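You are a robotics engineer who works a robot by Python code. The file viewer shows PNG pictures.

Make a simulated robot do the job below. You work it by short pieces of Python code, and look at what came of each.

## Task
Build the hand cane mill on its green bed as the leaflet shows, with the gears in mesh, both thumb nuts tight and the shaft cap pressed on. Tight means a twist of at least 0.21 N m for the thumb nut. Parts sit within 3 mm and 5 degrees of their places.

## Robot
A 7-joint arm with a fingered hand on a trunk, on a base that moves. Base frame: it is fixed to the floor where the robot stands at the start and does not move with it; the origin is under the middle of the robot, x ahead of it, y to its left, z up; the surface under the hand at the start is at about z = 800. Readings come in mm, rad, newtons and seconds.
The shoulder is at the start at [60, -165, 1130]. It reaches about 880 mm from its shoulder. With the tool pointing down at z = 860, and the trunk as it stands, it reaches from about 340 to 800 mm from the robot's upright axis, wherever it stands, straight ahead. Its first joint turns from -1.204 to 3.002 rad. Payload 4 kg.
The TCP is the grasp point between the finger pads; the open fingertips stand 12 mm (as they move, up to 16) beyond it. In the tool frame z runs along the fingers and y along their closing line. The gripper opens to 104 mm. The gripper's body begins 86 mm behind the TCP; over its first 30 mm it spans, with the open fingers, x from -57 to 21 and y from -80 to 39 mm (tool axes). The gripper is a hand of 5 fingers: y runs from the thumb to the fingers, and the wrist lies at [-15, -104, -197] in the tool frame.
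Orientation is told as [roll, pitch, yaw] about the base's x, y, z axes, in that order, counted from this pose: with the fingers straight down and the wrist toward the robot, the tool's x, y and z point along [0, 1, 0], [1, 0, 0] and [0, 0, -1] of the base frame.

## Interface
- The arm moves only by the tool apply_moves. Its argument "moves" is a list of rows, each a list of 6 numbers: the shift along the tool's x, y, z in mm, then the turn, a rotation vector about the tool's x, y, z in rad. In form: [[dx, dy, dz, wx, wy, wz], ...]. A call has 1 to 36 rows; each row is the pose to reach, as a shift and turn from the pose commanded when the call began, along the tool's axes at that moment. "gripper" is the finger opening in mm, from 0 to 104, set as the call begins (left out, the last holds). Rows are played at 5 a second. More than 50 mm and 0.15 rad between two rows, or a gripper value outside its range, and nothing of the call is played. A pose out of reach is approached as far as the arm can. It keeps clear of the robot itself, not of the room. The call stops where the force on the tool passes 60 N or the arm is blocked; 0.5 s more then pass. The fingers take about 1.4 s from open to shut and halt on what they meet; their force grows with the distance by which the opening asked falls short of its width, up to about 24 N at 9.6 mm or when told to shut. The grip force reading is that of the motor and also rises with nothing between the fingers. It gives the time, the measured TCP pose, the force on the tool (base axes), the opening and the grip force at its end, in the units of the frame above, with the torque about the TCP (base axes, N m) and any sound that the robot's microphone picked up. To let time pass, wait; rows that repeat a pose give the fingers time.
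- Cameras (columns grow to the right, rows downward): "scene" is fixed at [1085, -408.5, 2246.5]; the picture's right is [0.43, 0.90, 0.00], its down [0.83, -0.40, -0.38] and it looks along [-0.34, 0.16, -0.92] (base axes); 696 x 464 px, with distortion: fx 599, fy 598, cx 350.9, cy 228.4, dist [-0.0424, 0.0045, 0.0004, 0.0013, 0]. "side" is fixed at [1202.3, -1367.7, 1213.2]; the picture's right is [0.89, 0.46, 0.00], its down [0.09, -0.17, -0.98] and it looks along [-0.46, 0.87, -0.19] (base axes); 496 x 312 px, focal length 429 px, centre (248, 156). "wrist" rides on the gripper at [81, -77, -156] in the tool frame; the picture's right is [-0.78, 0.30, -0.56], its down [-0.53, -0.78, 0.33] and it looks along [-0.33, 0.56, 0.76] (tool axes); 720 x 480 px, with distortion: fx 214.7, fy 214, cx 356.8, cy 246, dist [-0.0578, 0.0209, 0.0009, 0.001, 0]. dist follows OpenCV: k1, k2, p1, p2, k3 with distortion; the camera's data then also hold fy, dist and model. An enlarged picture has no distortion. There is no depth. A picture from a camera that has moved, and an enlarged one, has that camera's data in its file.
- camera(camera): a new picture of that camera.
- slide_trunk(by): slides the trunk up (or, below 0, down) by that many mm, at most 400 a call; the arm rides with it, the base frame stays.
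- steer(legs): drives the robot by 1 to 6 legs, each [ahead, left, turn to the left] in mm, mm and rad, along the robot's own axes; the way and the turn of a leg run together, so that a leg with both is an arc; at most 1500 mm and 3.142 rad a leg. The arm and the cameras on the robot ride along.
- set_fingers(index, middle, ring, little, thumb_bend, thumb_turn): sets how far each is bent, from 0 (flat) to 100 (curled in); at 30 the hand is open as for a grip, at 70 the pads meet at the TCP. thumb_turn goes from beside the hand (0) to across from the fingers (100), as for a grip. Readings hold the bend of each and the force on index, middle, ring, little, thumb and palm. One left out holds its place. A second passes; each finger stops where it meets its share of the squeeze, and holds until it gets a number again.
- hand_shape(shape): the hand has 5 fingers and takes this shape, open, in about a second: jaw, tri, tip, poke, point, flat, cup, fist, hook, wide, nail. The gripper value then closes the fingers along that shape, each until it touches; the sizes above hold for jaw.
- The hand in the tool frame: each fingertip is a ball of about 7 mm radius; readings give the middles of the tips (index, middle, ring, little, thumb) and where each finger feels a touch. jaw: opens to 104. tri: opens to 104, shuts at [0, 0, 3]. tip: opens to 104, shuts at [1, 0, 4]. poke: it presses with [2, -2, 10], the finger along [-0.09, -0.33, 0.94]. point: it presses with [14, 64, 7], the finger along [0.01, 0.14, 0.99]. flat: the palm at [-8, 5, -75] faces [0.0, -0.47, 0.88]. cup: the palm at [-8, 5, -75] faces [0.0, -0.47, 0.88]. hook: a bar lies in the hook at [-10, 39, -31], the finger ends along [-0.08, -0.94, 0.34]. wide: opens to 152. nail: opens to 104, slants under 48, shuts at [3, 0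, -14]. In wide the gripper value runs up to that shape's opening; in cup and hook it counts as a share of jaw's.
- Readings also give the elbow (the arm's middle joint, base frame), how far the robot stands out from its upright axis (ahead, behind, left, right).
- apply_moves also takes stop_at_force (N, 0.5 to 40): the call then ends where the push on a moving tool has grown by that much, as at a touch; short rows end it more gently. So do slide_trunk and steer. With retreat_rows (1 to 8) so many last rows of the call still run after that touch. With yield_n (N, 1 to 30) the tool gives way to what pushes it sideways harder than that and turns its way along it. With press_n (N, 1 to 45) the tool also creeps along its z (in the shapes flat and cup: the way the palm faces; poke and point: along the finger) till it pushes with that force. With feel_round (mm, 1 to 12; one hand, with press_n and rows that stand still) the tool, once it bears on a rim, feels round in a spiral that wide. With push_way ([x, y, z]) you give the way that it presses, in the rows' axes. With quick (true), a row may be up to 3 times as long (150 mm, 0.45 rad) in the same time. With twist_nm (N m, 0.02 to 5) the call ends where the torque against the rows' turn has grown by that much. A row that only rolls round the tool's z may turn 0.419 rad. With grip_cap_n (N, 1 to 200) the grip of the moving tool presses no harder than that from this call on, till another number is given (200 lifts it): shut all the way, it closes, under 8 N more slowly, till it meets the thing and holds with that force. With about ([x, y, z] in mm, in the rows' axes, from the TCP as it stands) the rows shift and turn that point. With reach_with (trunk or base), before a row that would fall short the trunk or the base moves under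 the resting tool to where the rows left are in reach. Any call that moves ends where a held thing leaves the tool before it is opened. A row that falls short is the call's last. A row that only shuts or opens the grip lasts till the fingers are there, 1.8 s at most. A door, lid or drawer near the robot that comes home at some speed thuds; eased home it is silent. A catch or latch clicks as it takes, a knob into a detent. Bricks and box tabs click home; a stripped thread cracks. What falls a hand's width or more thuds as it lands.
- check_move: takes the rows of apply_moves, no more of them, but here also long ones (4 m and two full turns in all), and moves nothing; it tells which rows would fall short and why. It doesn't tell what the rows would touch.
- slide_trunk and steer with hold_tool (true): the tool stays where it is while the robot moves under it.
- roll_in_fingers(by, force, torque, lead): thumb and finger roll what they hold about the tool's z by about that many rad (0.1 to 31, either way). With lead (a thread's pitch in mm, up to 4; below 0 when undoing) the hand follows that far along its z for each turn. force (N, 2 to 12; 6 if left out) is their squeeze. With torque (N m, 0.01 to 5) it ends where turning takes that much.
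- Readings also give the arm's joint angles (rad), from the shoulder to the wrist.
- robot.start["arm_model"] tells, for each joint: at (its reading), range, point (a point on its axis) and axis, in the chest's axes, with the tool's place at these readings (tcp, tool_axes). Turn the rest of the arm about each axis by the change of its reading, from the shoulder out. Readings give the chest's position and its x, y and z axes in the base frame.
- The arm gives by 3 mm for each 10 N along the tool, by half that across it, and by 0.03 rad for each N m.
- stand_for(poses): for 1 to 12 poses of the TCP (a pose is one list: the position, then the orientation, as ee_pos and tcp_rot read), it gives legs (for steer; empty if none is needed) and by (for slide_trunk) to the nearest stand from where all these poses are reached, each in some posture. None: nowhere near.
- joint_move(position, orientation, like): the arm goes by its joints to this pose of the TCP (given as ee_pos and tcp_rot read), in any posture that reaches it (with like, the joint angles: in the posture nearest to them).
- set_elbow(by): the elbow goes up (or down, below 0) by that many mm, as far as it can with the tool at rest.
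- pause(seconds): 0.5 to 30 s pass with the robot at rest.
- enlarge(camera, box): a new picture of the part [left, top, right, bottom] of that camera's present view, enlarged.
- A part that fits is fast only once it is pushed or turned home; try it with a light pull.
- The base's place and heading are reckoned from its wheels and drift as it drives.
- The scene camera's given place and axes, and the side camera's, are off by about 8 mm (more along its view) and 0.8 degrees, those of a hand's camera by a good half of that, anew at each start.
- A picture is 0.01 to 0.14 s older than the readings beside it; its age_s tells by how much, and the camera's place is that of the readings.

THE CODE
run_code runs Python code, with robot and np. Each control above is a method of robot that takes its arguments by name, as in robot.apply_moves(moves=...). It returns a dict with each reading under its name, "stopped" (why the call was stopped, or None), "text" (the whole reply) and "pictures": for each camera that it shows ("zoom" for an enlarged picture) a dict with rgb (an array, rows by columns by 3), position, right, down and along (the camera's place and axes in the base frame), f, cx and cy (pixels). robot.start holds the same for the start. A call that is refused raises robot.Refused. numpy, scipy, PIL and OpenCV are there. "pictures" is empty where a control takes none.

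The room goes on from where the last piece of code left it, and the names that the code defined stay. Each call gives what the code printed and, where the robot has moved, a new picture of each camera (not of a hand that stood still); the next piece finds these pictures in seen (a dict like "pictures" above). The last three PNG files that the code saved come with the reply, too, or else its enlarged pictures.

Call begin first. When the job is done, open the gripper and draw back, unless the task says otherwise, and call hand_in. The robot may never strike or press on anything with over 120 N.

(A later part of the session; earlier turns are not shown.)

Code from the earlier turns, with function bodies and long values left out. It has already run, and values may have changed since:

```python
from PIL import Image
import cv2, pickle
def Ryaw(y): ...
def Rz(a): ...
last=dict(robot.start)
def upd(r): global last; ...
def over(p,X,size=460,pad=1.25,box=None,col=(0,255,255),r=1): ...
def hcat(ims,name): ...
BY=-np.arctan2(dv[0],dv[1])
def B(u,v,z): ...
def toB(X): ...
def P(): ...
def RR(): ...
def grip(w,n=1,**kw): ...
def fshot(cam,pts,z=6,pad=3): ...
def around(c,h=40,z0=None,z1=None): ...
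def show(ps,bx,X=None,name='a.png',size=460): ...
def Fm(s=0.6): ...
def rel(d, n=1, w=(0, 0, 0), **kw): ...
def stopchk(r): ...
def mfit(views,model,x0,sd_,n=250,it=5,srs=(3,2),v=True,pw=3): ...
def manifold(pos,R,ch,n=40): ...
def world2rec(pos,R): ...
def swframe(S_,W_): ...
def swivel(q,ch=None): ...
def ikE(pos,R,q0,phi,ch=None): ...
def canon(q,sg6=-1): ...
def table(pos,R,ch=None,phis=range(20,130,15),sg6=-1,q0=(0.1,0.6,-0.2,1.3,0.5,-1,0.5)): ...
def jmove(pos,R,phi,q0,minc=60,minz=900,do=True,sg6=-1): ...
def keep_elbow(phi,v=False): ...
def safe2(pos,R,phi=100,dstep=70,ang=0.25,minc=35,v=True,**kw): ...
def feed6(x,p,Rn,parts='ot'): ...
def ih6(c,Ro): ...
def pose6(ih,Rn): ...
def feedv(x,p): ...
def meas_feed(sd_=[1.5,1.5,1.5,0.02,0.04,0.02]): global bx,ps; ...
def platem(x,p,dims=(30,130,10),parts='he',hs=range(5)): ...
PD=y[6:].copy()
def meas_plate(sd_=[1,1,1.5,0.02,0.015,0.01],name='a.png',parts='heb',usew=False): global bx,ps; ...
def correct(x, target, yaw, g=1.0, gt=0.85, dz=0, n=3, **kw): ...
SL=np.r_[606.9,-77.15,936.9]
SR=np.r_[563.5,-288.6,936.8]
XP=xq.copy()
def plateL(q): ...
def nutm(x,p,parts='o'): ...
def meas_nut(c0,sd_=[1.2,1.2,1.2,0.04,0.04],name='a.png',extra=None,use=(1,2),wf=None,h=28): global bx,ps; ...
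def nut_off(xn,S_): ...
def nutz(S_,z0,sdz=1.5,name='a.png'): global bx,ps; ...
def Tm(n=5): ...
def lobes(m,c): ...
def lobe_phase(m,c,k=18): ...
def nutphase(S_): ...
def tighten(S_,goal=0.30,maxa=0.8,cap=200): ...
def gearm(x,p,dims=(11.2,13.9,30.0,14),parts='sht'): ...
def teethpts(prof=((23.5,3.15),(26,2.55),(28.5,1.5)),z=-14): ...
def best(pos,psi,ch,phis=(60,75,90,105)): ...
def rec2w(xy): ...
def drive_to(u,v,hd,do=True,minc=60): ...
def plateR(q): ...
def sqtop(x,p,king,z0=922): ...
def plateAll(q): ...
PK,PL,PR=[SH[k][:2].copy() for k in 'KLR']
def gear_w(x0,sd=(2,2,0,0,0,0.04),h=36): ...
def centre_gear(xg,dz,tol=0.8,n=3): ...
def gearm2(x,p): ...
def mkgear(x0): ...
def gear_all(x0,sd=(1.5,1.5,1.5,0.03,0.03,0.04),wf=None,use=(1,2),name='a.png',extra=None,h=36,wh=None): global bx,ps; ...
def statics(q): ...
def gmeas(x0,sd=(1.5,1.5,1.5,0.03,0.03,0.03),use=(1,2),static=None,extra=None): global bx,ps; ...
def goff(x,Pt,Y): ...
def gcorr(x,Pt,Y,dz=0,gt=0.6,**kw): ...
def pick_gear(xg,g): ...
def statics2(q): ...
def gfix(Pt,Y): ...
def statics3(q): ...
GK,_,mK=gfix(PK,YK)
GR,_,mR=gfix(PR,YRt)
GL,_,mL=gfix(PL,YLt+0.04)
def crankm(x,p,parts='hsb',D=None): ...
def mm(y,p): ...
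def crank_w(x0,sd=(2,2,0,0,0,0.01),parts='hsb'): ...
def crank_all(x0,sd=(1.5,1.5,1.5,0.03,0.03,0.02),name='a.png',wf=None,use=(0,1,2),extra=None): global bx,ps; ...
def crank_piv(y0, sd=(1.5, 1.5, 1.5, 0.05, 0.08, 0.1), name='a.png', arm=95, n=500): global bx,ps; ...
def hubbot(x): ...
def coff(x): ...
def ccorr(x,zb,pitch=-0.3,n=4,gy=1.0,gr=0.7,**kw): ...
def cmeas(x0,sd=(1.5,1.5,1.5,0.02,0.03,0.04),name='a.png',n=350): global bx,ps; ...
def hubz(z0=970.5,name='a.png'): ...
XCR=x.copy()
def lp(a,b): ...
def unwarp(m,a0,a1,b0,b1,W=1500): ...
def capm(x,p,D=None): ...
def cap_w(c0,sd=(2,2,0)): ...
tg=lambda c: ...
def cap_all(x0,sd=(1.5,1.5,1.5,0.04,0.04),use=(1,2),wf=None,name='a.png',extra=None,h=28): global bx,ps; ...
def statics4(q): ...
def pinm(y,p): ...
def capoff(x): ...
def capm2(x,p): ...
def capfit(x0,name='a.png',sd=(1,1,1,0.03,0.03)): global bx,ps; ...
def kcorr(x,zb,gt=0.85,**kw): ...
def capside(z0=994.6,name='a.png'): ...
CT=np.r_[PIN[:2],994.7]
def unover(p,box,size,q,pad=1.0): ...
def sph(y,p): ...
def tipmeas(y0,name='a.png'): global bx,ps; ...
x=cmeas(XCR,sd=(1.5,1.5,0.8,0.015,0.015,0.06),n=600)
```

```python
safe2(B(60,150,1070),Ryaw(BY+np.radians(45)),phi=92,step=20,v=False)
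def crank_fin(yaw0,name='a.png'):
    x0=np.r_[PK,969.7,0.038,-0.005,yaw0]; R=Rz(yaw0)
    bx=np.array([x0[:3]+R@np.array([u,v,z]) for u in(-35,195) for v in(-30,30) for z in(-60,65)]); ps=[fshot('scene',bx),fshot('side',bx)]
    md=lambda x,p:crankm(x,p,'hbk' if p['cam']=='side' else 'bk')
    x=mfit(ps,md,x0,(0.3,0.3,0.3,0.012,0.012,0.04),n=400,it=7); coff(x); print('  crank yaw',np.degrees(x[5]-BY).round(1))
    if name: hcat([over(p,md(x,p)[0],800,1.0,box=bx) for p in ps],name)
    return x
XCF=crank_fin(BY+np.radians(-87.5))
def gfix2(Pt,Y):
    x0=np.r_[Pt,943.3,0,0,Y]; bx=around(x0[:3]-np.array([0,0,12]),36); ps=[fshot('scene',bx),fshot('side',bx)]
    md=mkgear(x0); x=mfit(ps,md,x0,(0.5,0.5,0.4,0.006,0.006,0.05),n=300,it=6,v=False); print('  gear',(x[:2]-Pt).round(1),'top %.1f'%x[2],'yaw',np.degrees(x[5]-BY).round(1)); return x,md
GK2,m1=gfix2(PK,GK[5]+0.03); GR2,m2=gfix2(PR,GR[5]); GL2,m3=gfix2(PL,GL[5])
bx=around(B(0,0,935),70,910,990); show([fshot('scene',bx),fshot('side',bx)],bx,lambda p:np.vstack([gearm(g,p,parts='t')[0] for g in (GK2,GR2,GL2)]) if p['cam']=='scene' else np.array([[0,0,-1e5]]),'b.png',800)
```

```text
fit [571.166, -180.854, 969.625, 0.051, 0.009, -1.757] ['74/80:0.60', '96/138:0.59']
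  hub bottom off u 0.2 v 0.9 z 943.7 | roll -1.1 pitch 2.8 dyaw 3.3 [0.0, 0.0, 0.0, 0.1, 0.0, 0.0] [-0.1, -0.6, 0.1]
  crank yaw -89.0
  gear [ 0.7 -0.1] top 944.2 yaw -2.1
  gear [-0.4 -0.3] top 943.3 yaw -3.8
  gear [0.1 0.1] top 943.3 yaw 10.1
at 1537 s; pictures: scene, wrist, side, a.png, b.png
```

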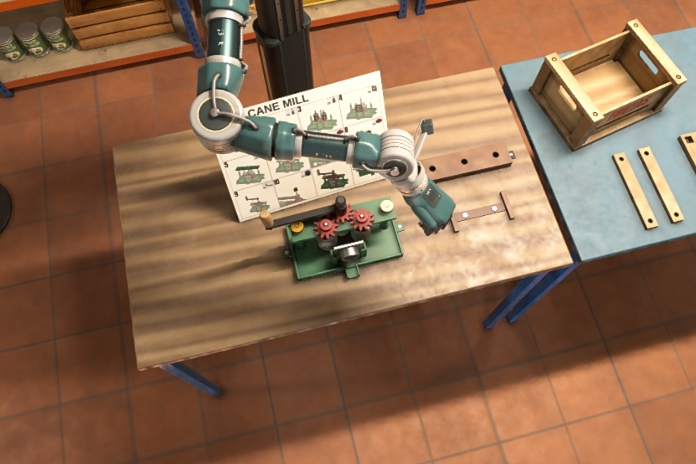

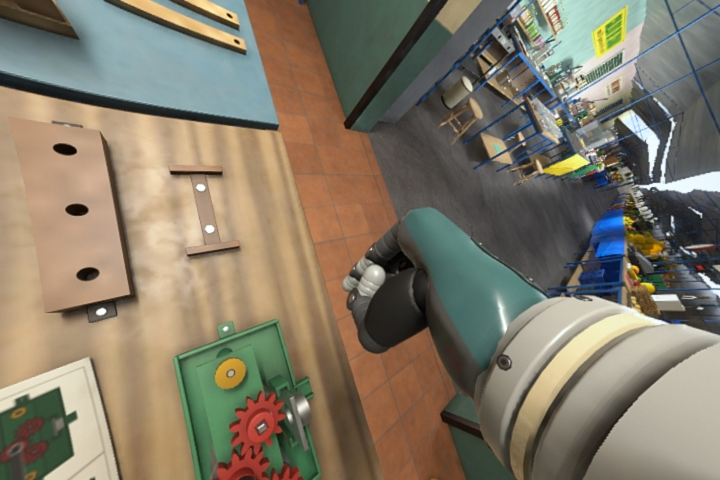

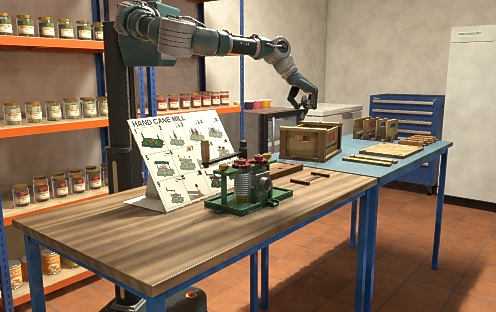

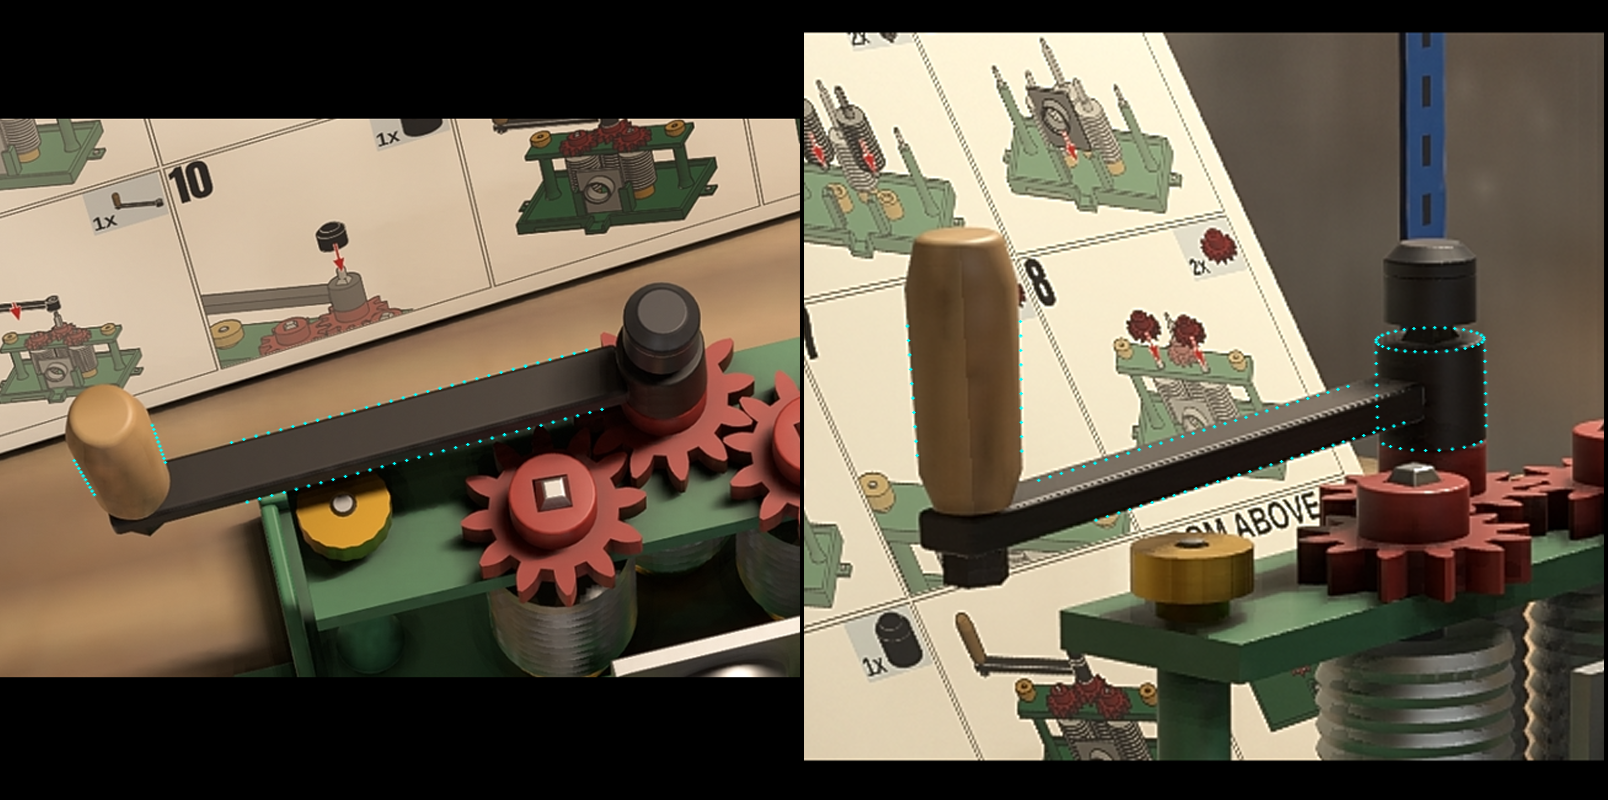

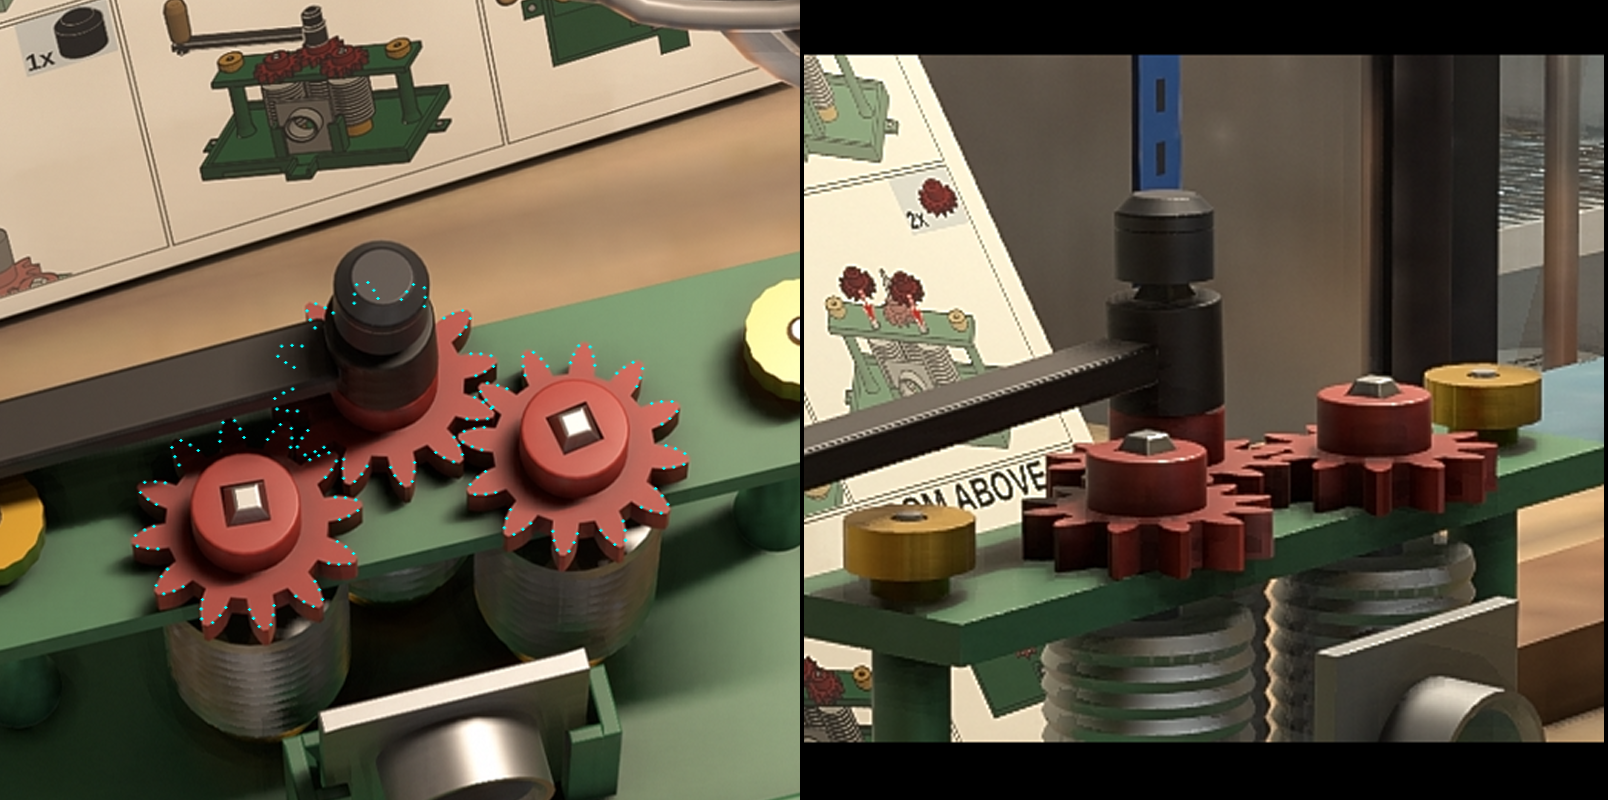

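```python
upd(robot.hand_shape(shape='tri')); grip(38,2)
Rk=Ryaw(BY+np.radians(45)); CT=np.r_[570.7,-180.0,994.6]
safe2(CT+[0,0,50]-Rk@np.array([0.3,1.5,0]),Rk,phi=92,step=20,v=False)
stopchk(rel(CT+[0,0,14]-Rk@np.array([0.3,1.5,0])-P(),4,stop_at_force=2.5))
cw,m=cap_w(CT,(1.5,1.5,0)); print(cw-CT)
stopchk(rel(np.r_[cw[:2],988]-RR()@np.array([0.3,1.5,0])-P(),6,stop_at_force=2.5))
c2,m=cap_w(cw,(1.5,1.5,0)); it=RR().T@((c2+cw)/2-P()); print('in tool',it)
if np.hypot(it[0]-0.3,it[1]-1.5)>1.2: stopchk(rel(RR()@np.r_[it[0]-0.3,it[1]-1.5,0]*0.7,2,stop_at_force=2.5))
grip(27,1); grip(4,4,grip_cap_n=12); print(Fm(),last['finger forces'])
ya=capside(name=None)
for i in range(8):
    rel([0,0,0.7],2); F=Fm(0.6); print(i,F,last['finger forces'])
    if F[2]<-3.5: break
yb=capside(994.6+0.3)
```

```text
fit [568.877, -181.918, 994.6] ['35/64:0.66']
[-1.82 -1.92  0.  ]
fit [570.454, -179.782, 994.6] ['33/64:0.91']
in tool [ 8.06  0.38 -7.15]
[-2.09 -1.16 -0.25] [4.8, 4.2, 0.0, 0.0, 10.6, 0.0]
  cap top z 994.64 lat off 0.64 tilt [-1.2 -0.7]
0 [-2.52 -1.26  0.13] [4.9, 4.3, 0.1, 0.1, 10.5, 0.0]
1 [-1.43 -2.22 -2.28] [4.7, 4.2, 0.1, 0.1, 10.0, 0.0]
2 [-2.41 -1.84 -3.17] [4.6, 3.8, 0.0, 0.1, 10.1, 0.0]
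3 [-2.49 -2.11 -3.17] [4.6, 3.8, 0.0, 0.1, 10.3, 0.1]
4 [-0.82 -1.45 -5.72] [4.7, 4.3, 0.0, 0.1, 8.9, 0.1]
  cap top z 994.67 lat off 0.68 tilt [-1.1 -0.7]
at 1563 s; pictures: scene, wrist, side, a.png
```

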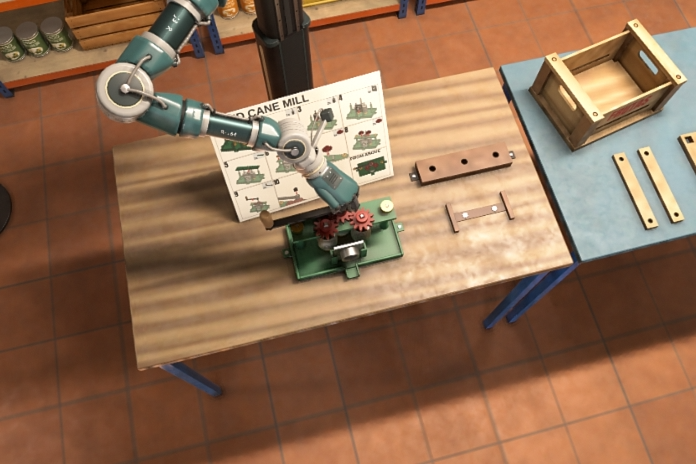

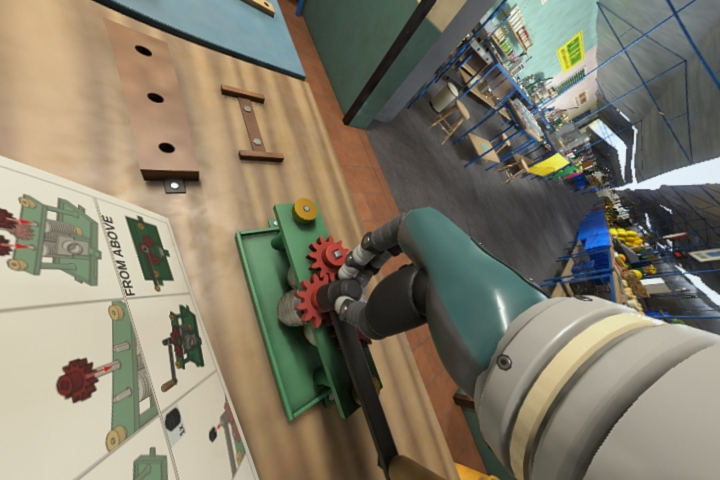

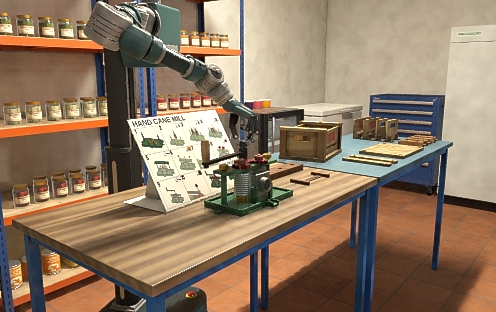

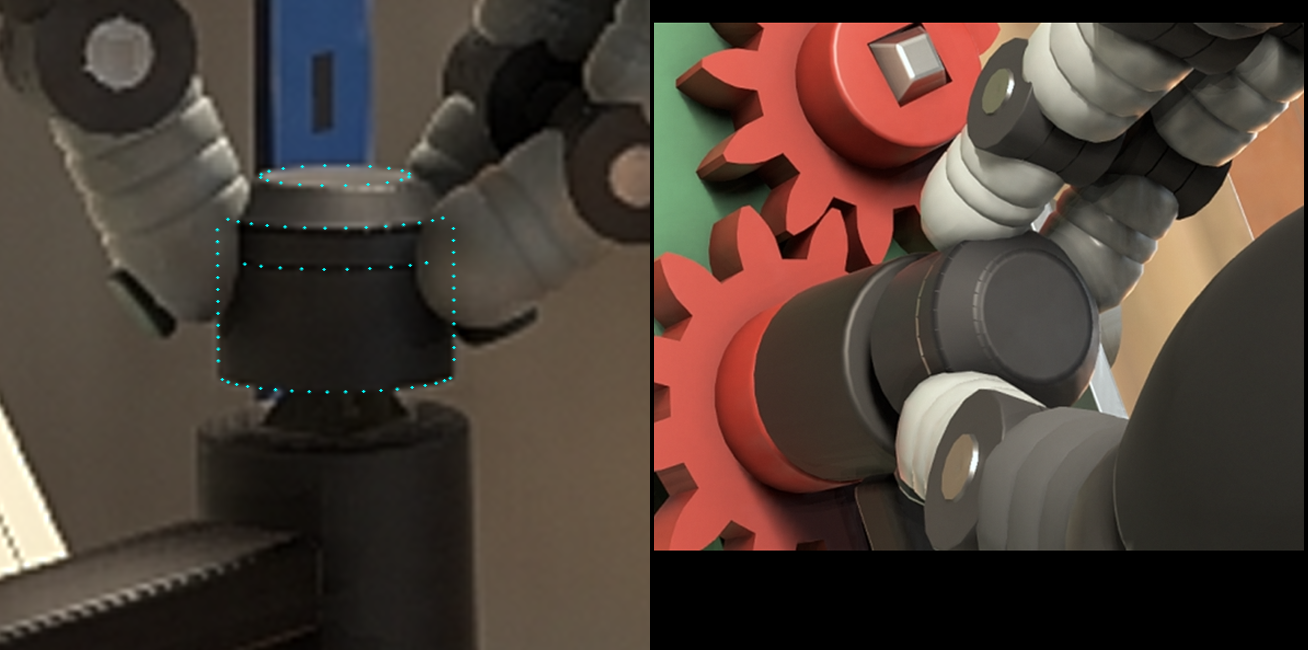

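```python
rel([-0.3,-0.6,-0.6],2); print(Fm())
for w in ([0.015,0,0],[-0.03,0,0],[0.015,0.015,0],[0,-0.03,0],[0,0.015,0]):
    rel([0,0,0],2,w); F=Fm(0.5); print(F,last['ft_torque'])
    if F[2]<-6.5: rel([0,0,-0.6],1)
    elif F[2]>-2.5: rel([0,0,0.6],1)
yb=capside(994.7,name=None)
# take the load off, then let go
for i in range(6):
    F=Fm(0.5)
    if F[2]>-0.3: break
    rel([0,0,-0.8],2)
print(F)
grip(22,1); grip(36,2); print(Fm(),last['finger forces'])
stopchk(rel([0,0,20],4,stop_at_force=2.5)); stopchk(rel([0,0,55],3,stop_at_force=4))
safe2(B(60,150,1070),Ryaw(BY+np.radians(45)),phi=92,step=20,v=False)
yb=capside(994.7,name=None)
XCF=crank_fin(XCF[5])
GK2,m1=gfix2(PK,GK2[5]); GR2,m2=gfix2(PR,GR[5]); GL2,m3=gfix2(PL,GL[5])
```

```text
[-0.7  -1.1  -6.27]
[-0.99 -0.93 -4.42] [0.01, -0.03, -0.03]
[-0.91 -0.78 -4.  ] [-0.01, -0.06, 0.01]
[-1.52 -1.41 -2.51] [-0.01, -0.03, 0.03]
[-3.14 -1.19 -2.58] [0.02, -0.04, -0.01]
[-2.82 -0.05 -2.42] [0.02, -0.04, 0.02]
  cap top z 994.72 lat off 1.13 tilt [-1.  -0.8]
[-1.64  0.85  0.09]
[-0.17 -0.3   0.15] [0.0, 0.0, 0.1, 0.0, 0.0, 0.0]
  cap top z 994.64 lat off 0.62 tilt [-1.3 -0.6]
fit [571.473, -181.177, 969.704, 0.054, 0.009, -1.752] ['73/80:0.64', '96/138:0.55']
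  hub bottom off u 0.5 v 0.7 z 943.7 | roll -1.1 pitch 2.9 dyaw 3.5 [0.0, 0.1, 0.0, 0.0, 0.0, 0.0] [-0.2, 0.4, 0.3]
  crank yaw -88.8
  gear [ 0.8 -0.3] top 944.0 yaw -2.0
  gear [-0.4 -0.3] top 943.3 yaw -3.8
  gear [0.1 0.1] top 943.3 yaw 10.1
at 1585 s; pictures: scene, wrist, side, a.png
```

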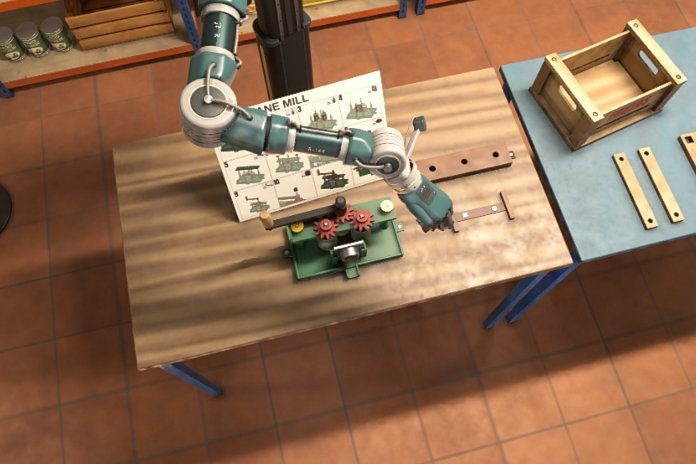

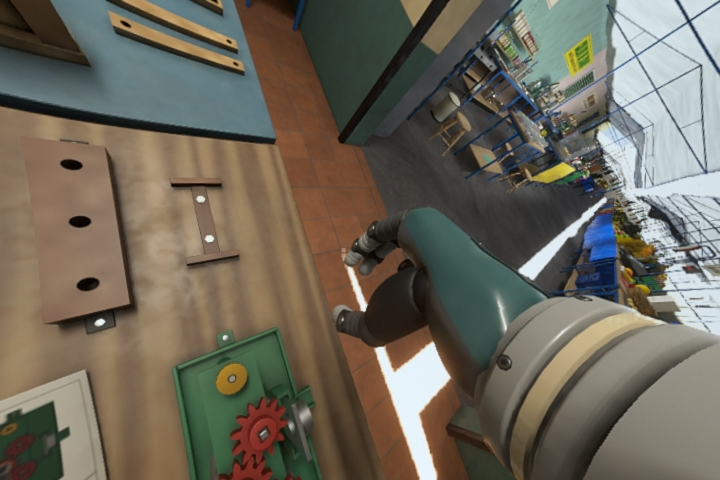

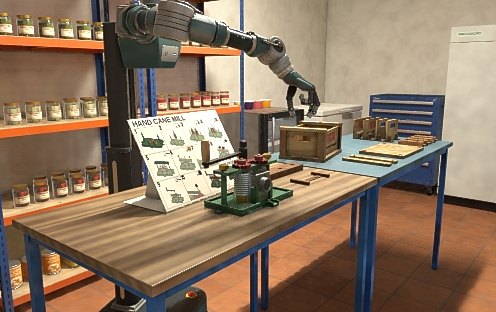

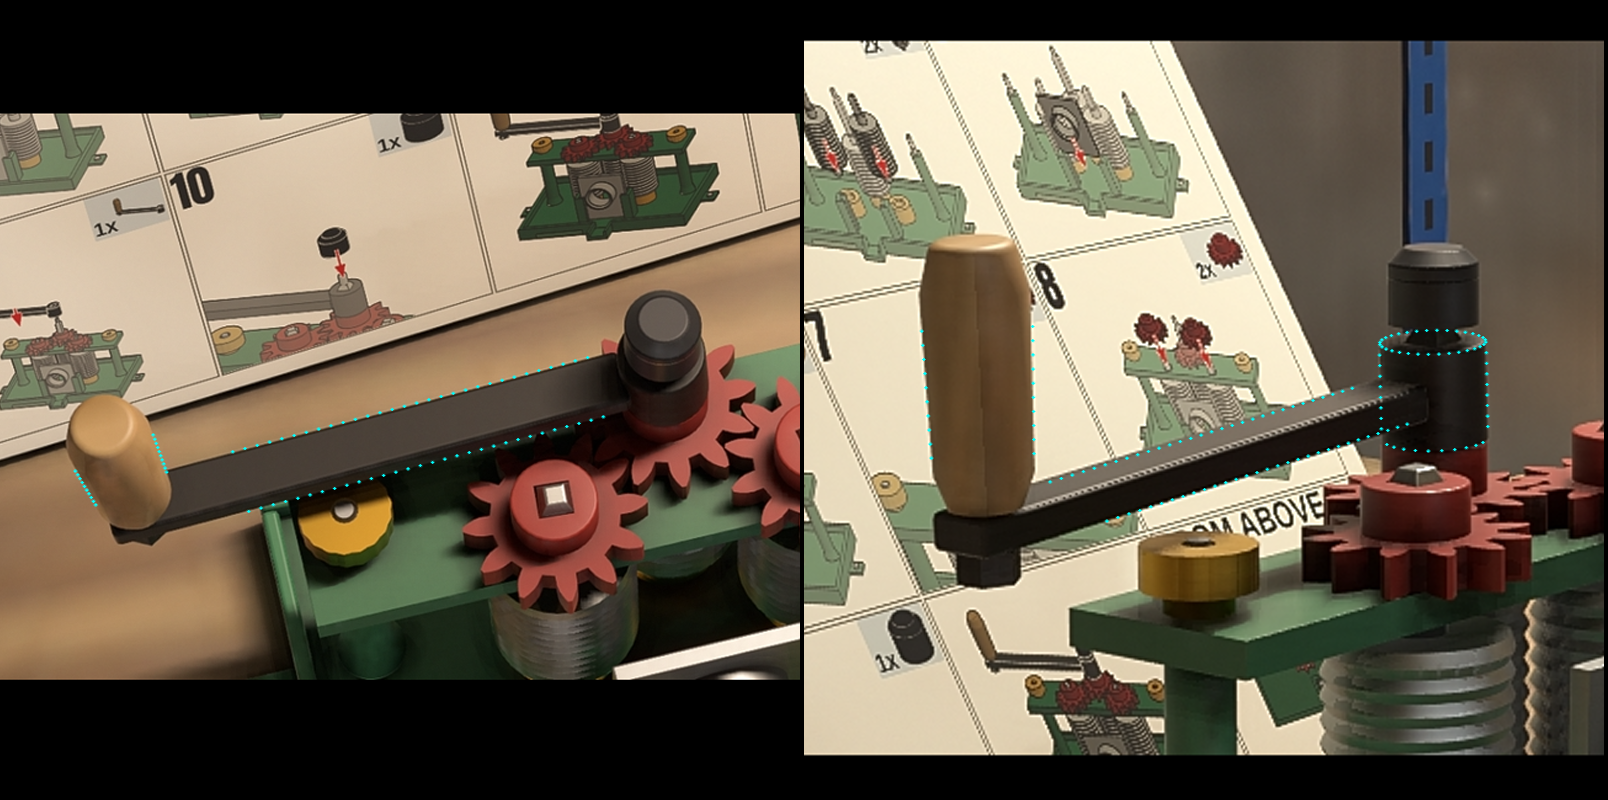

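```python
upd(robot.hand_shape(shape='jaw')); grip(100,2,grip_cap_n=200)
safe2(B(40,260,1170),Ryaw(BY+np.radians(45)),phi=90,step=25)
drive_to(-640,30,0.196)
upd(robot.pause(seconds=5)); print(toB(P()).round(),last['width'],last['force'])
bx=np.array([B(u,v,z) for u in(-85,105) for v in(-190,150) for z in (800,1020)])
ps=[fshot('scene',bx),fshot('side',bx)]
hcat([over(p,np.array([[0,0,-1e5]]),900,1.0,box=bx) for p in ps],'a.png')
nutz(SL,936.3,name=None); nutz(SR,936.3,name=None); capside(994.6,name=None)
xp_=mfit(ps,lambda x,p:platem(x,p,PD,'eb'),XP,[0.7,0.7,0.7,0.004,0.004,0.005],n=150,it=4); print('plate',(xp_-XP)[:3],np.degrees((xp_-XP)[3:]))
now=robot.camera(camera='scene')['pictures']['scene']['rgb']; st=robot.start['pictures']['scene']['rgb']
now2=robot.camera(camera='side')['pictures']['side']['rgb']; st2=robot.start['pictures']['side']['rgb']
df=np.abs(now.astype(int)-st.astype(int)).sum(2).clip(0,255).astype(np.uint8)
Image.fromarray(np.vstack([np.hstack([st,now]),np.hstack([np.dstack([df]*3),cv2.resize(now2,(696,464))])])).save('b.png')
```

```text
at [ 686.8   88.  1167.6] [-0.    0.    0.58] q [ 1.62  0.46 -1.65  1.57  1.14 -1.06  0.87] F [-0.9, -0.8, 0.1] clear 248 margin 0.86 sw 94 chest z 1373.7
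[[248, 42, 289, 1170], [248, 25, 291, 1170], [249, 8, 293, 1170], [250, -9, 295, 1170], [250, -26, 298, 1170], [251, -43, 300, 1170], [252, -60, 302, 1170], [252, -77, 304, 1170], [252, -77, 304, 1170], [252, -77, 304, 1170], [252, -77, 304, 1170], [252, -77, 304, 1170], [252, -77, 304, 1170], [252, -77, 304, 1170]]
[[-103.72810130135473, 60.77949647082848, 0.0]]
t 1593.3 pos [573.9, 125.8, 1170.3] rot [-0.002, 0.002, 0.581] F [-0.1, -0.2, -0.4] T [0.0, 0.02, -0.03] w 98.1 gf 0.1 stop None robot x, y, heading [-34.9, -26.7, 0.197]
[ -74.  301. 1169.] 98.1 [0.7, 0.8, 0.1]
nut top z 936.30, gap under it -0.10 [0.09 0.  ]
nut top z 936.19, gap under it -0.21 [0.26 0.  ]
  cap top z 994.64 lat off 0.62 tilt [-1.3 -0.6]
fit [585.748, -182.839, 919.298, -0.0, -0.0, -0.196] ['59/88:0.09', '68/96:0.15']
plate [ 0.16  0.   -0.07] [-0.05 -0.14 -0.06]
at 1598 s; pictures: scene, wrist, side, a.png, b.png
```

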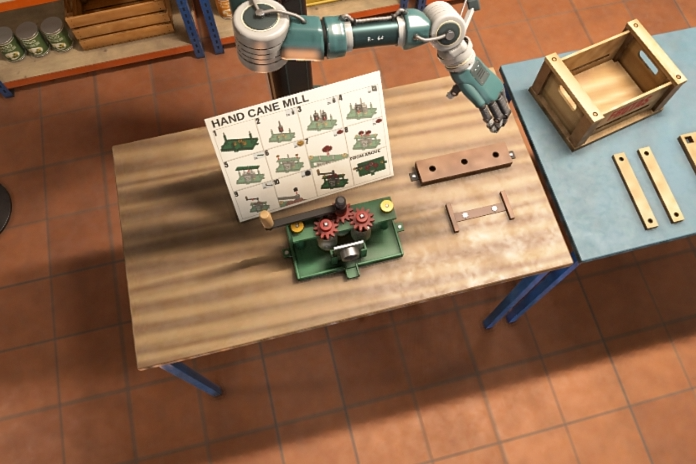

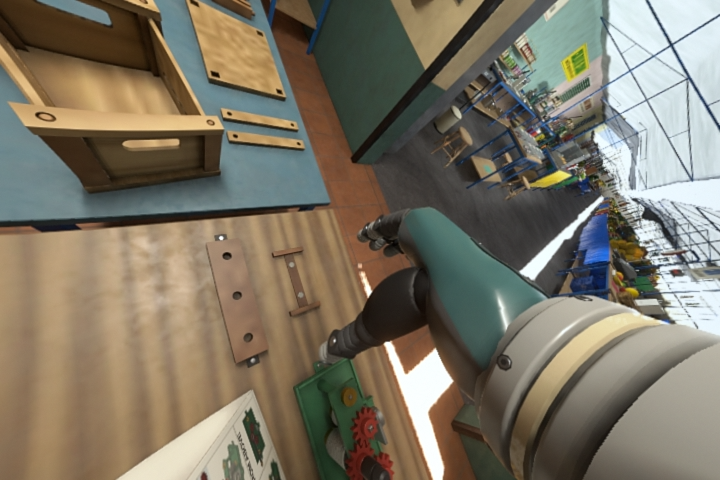

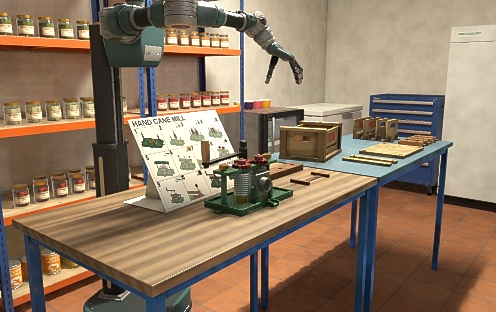

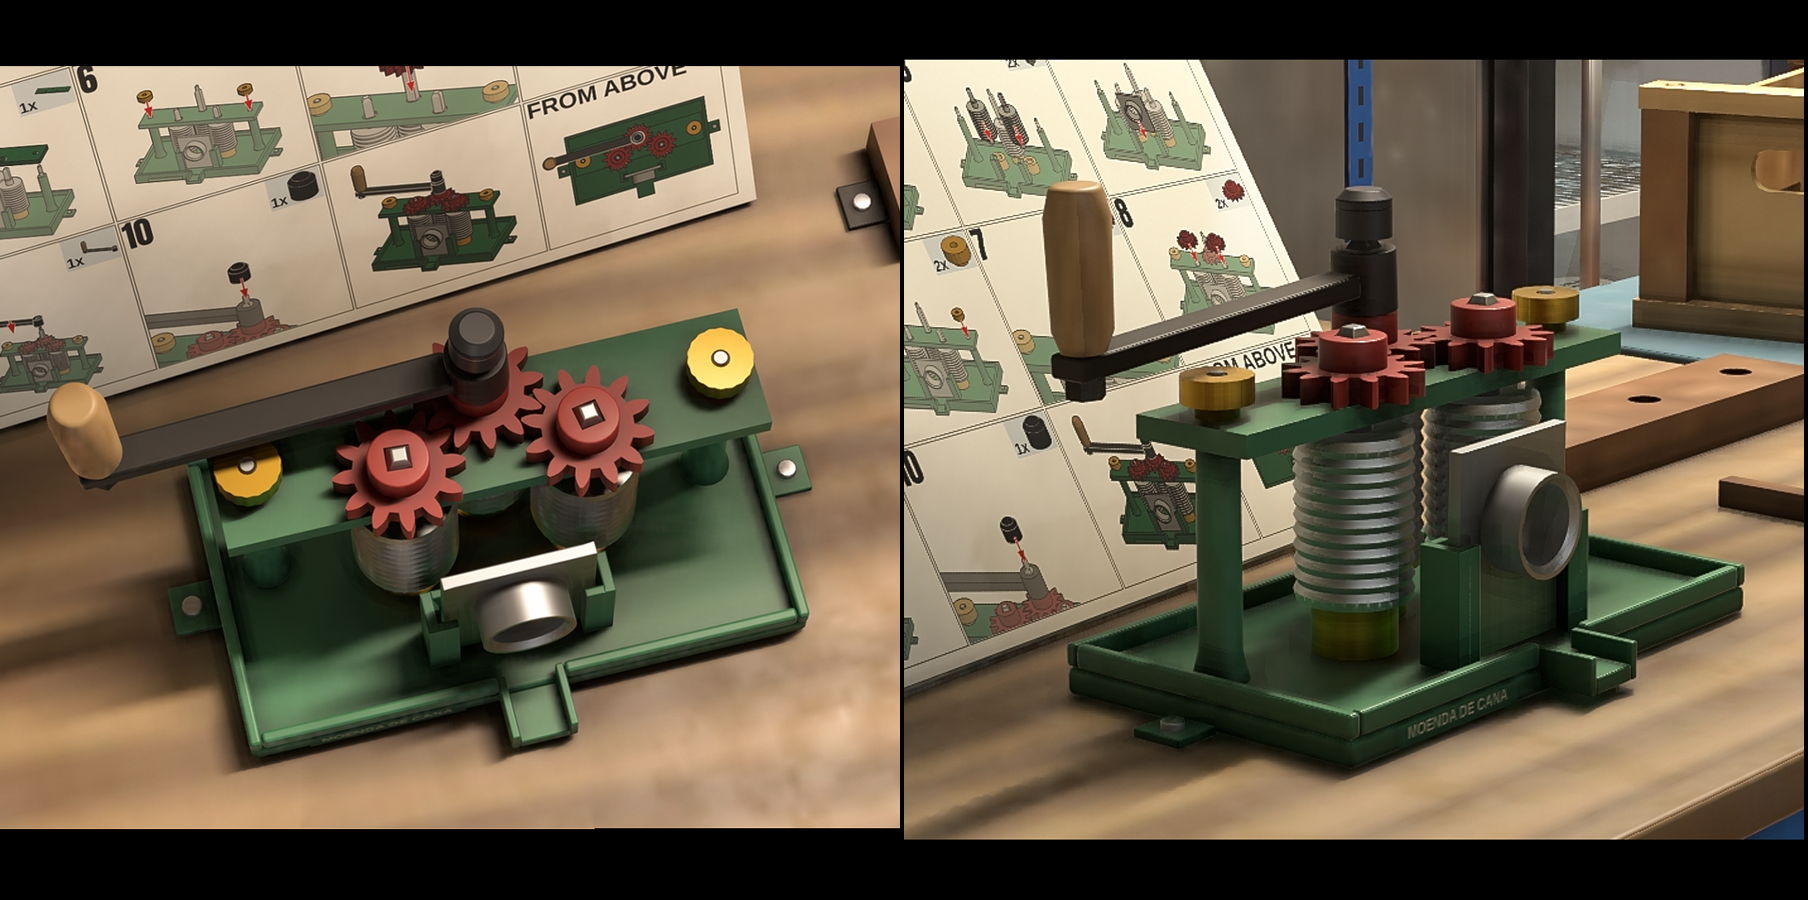

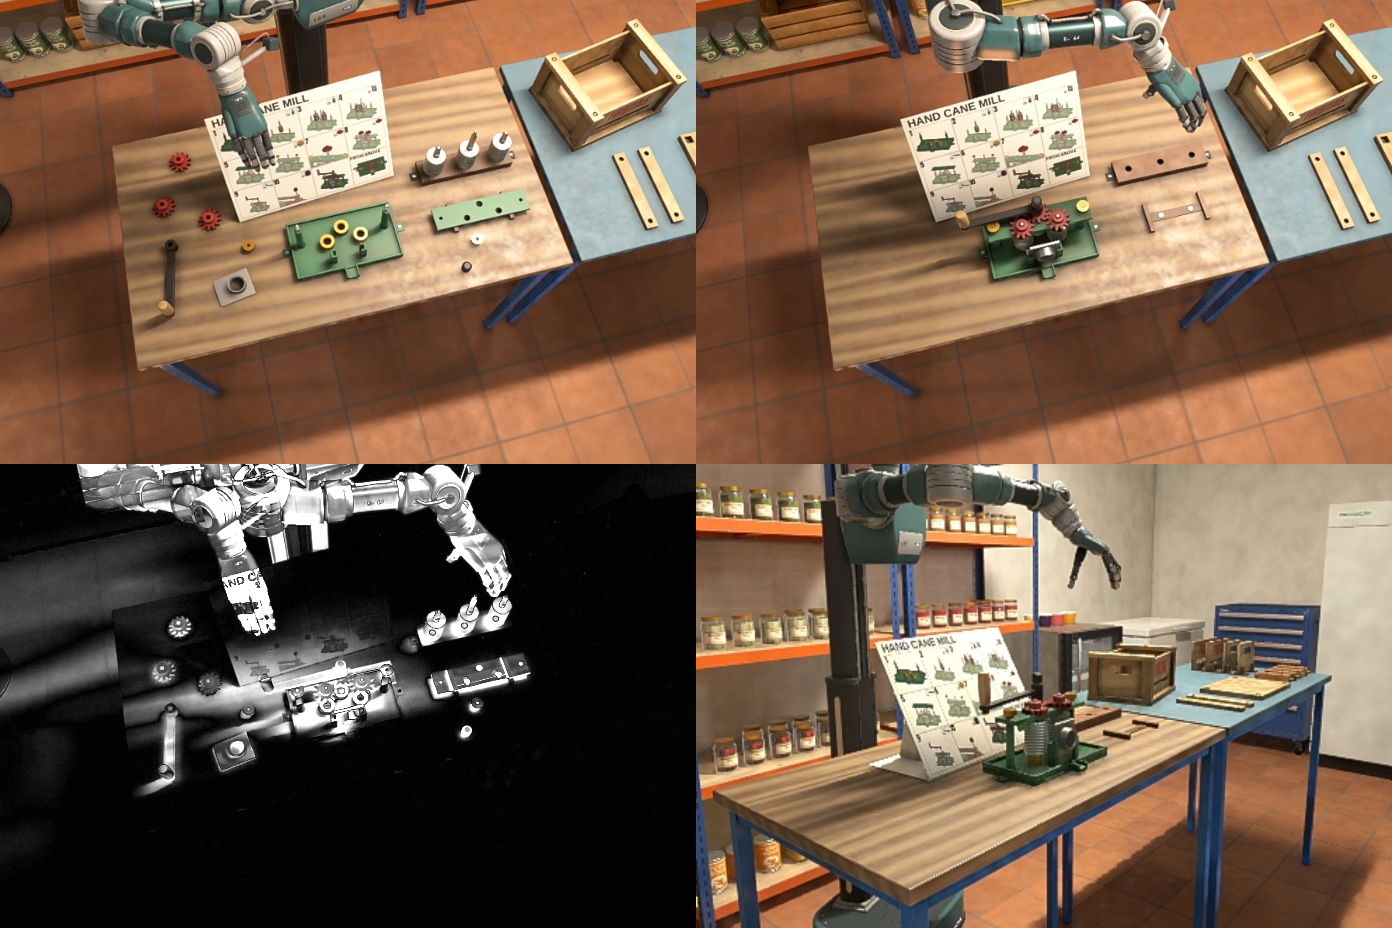

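Request:
hand_in()

```text
Handed in.
```

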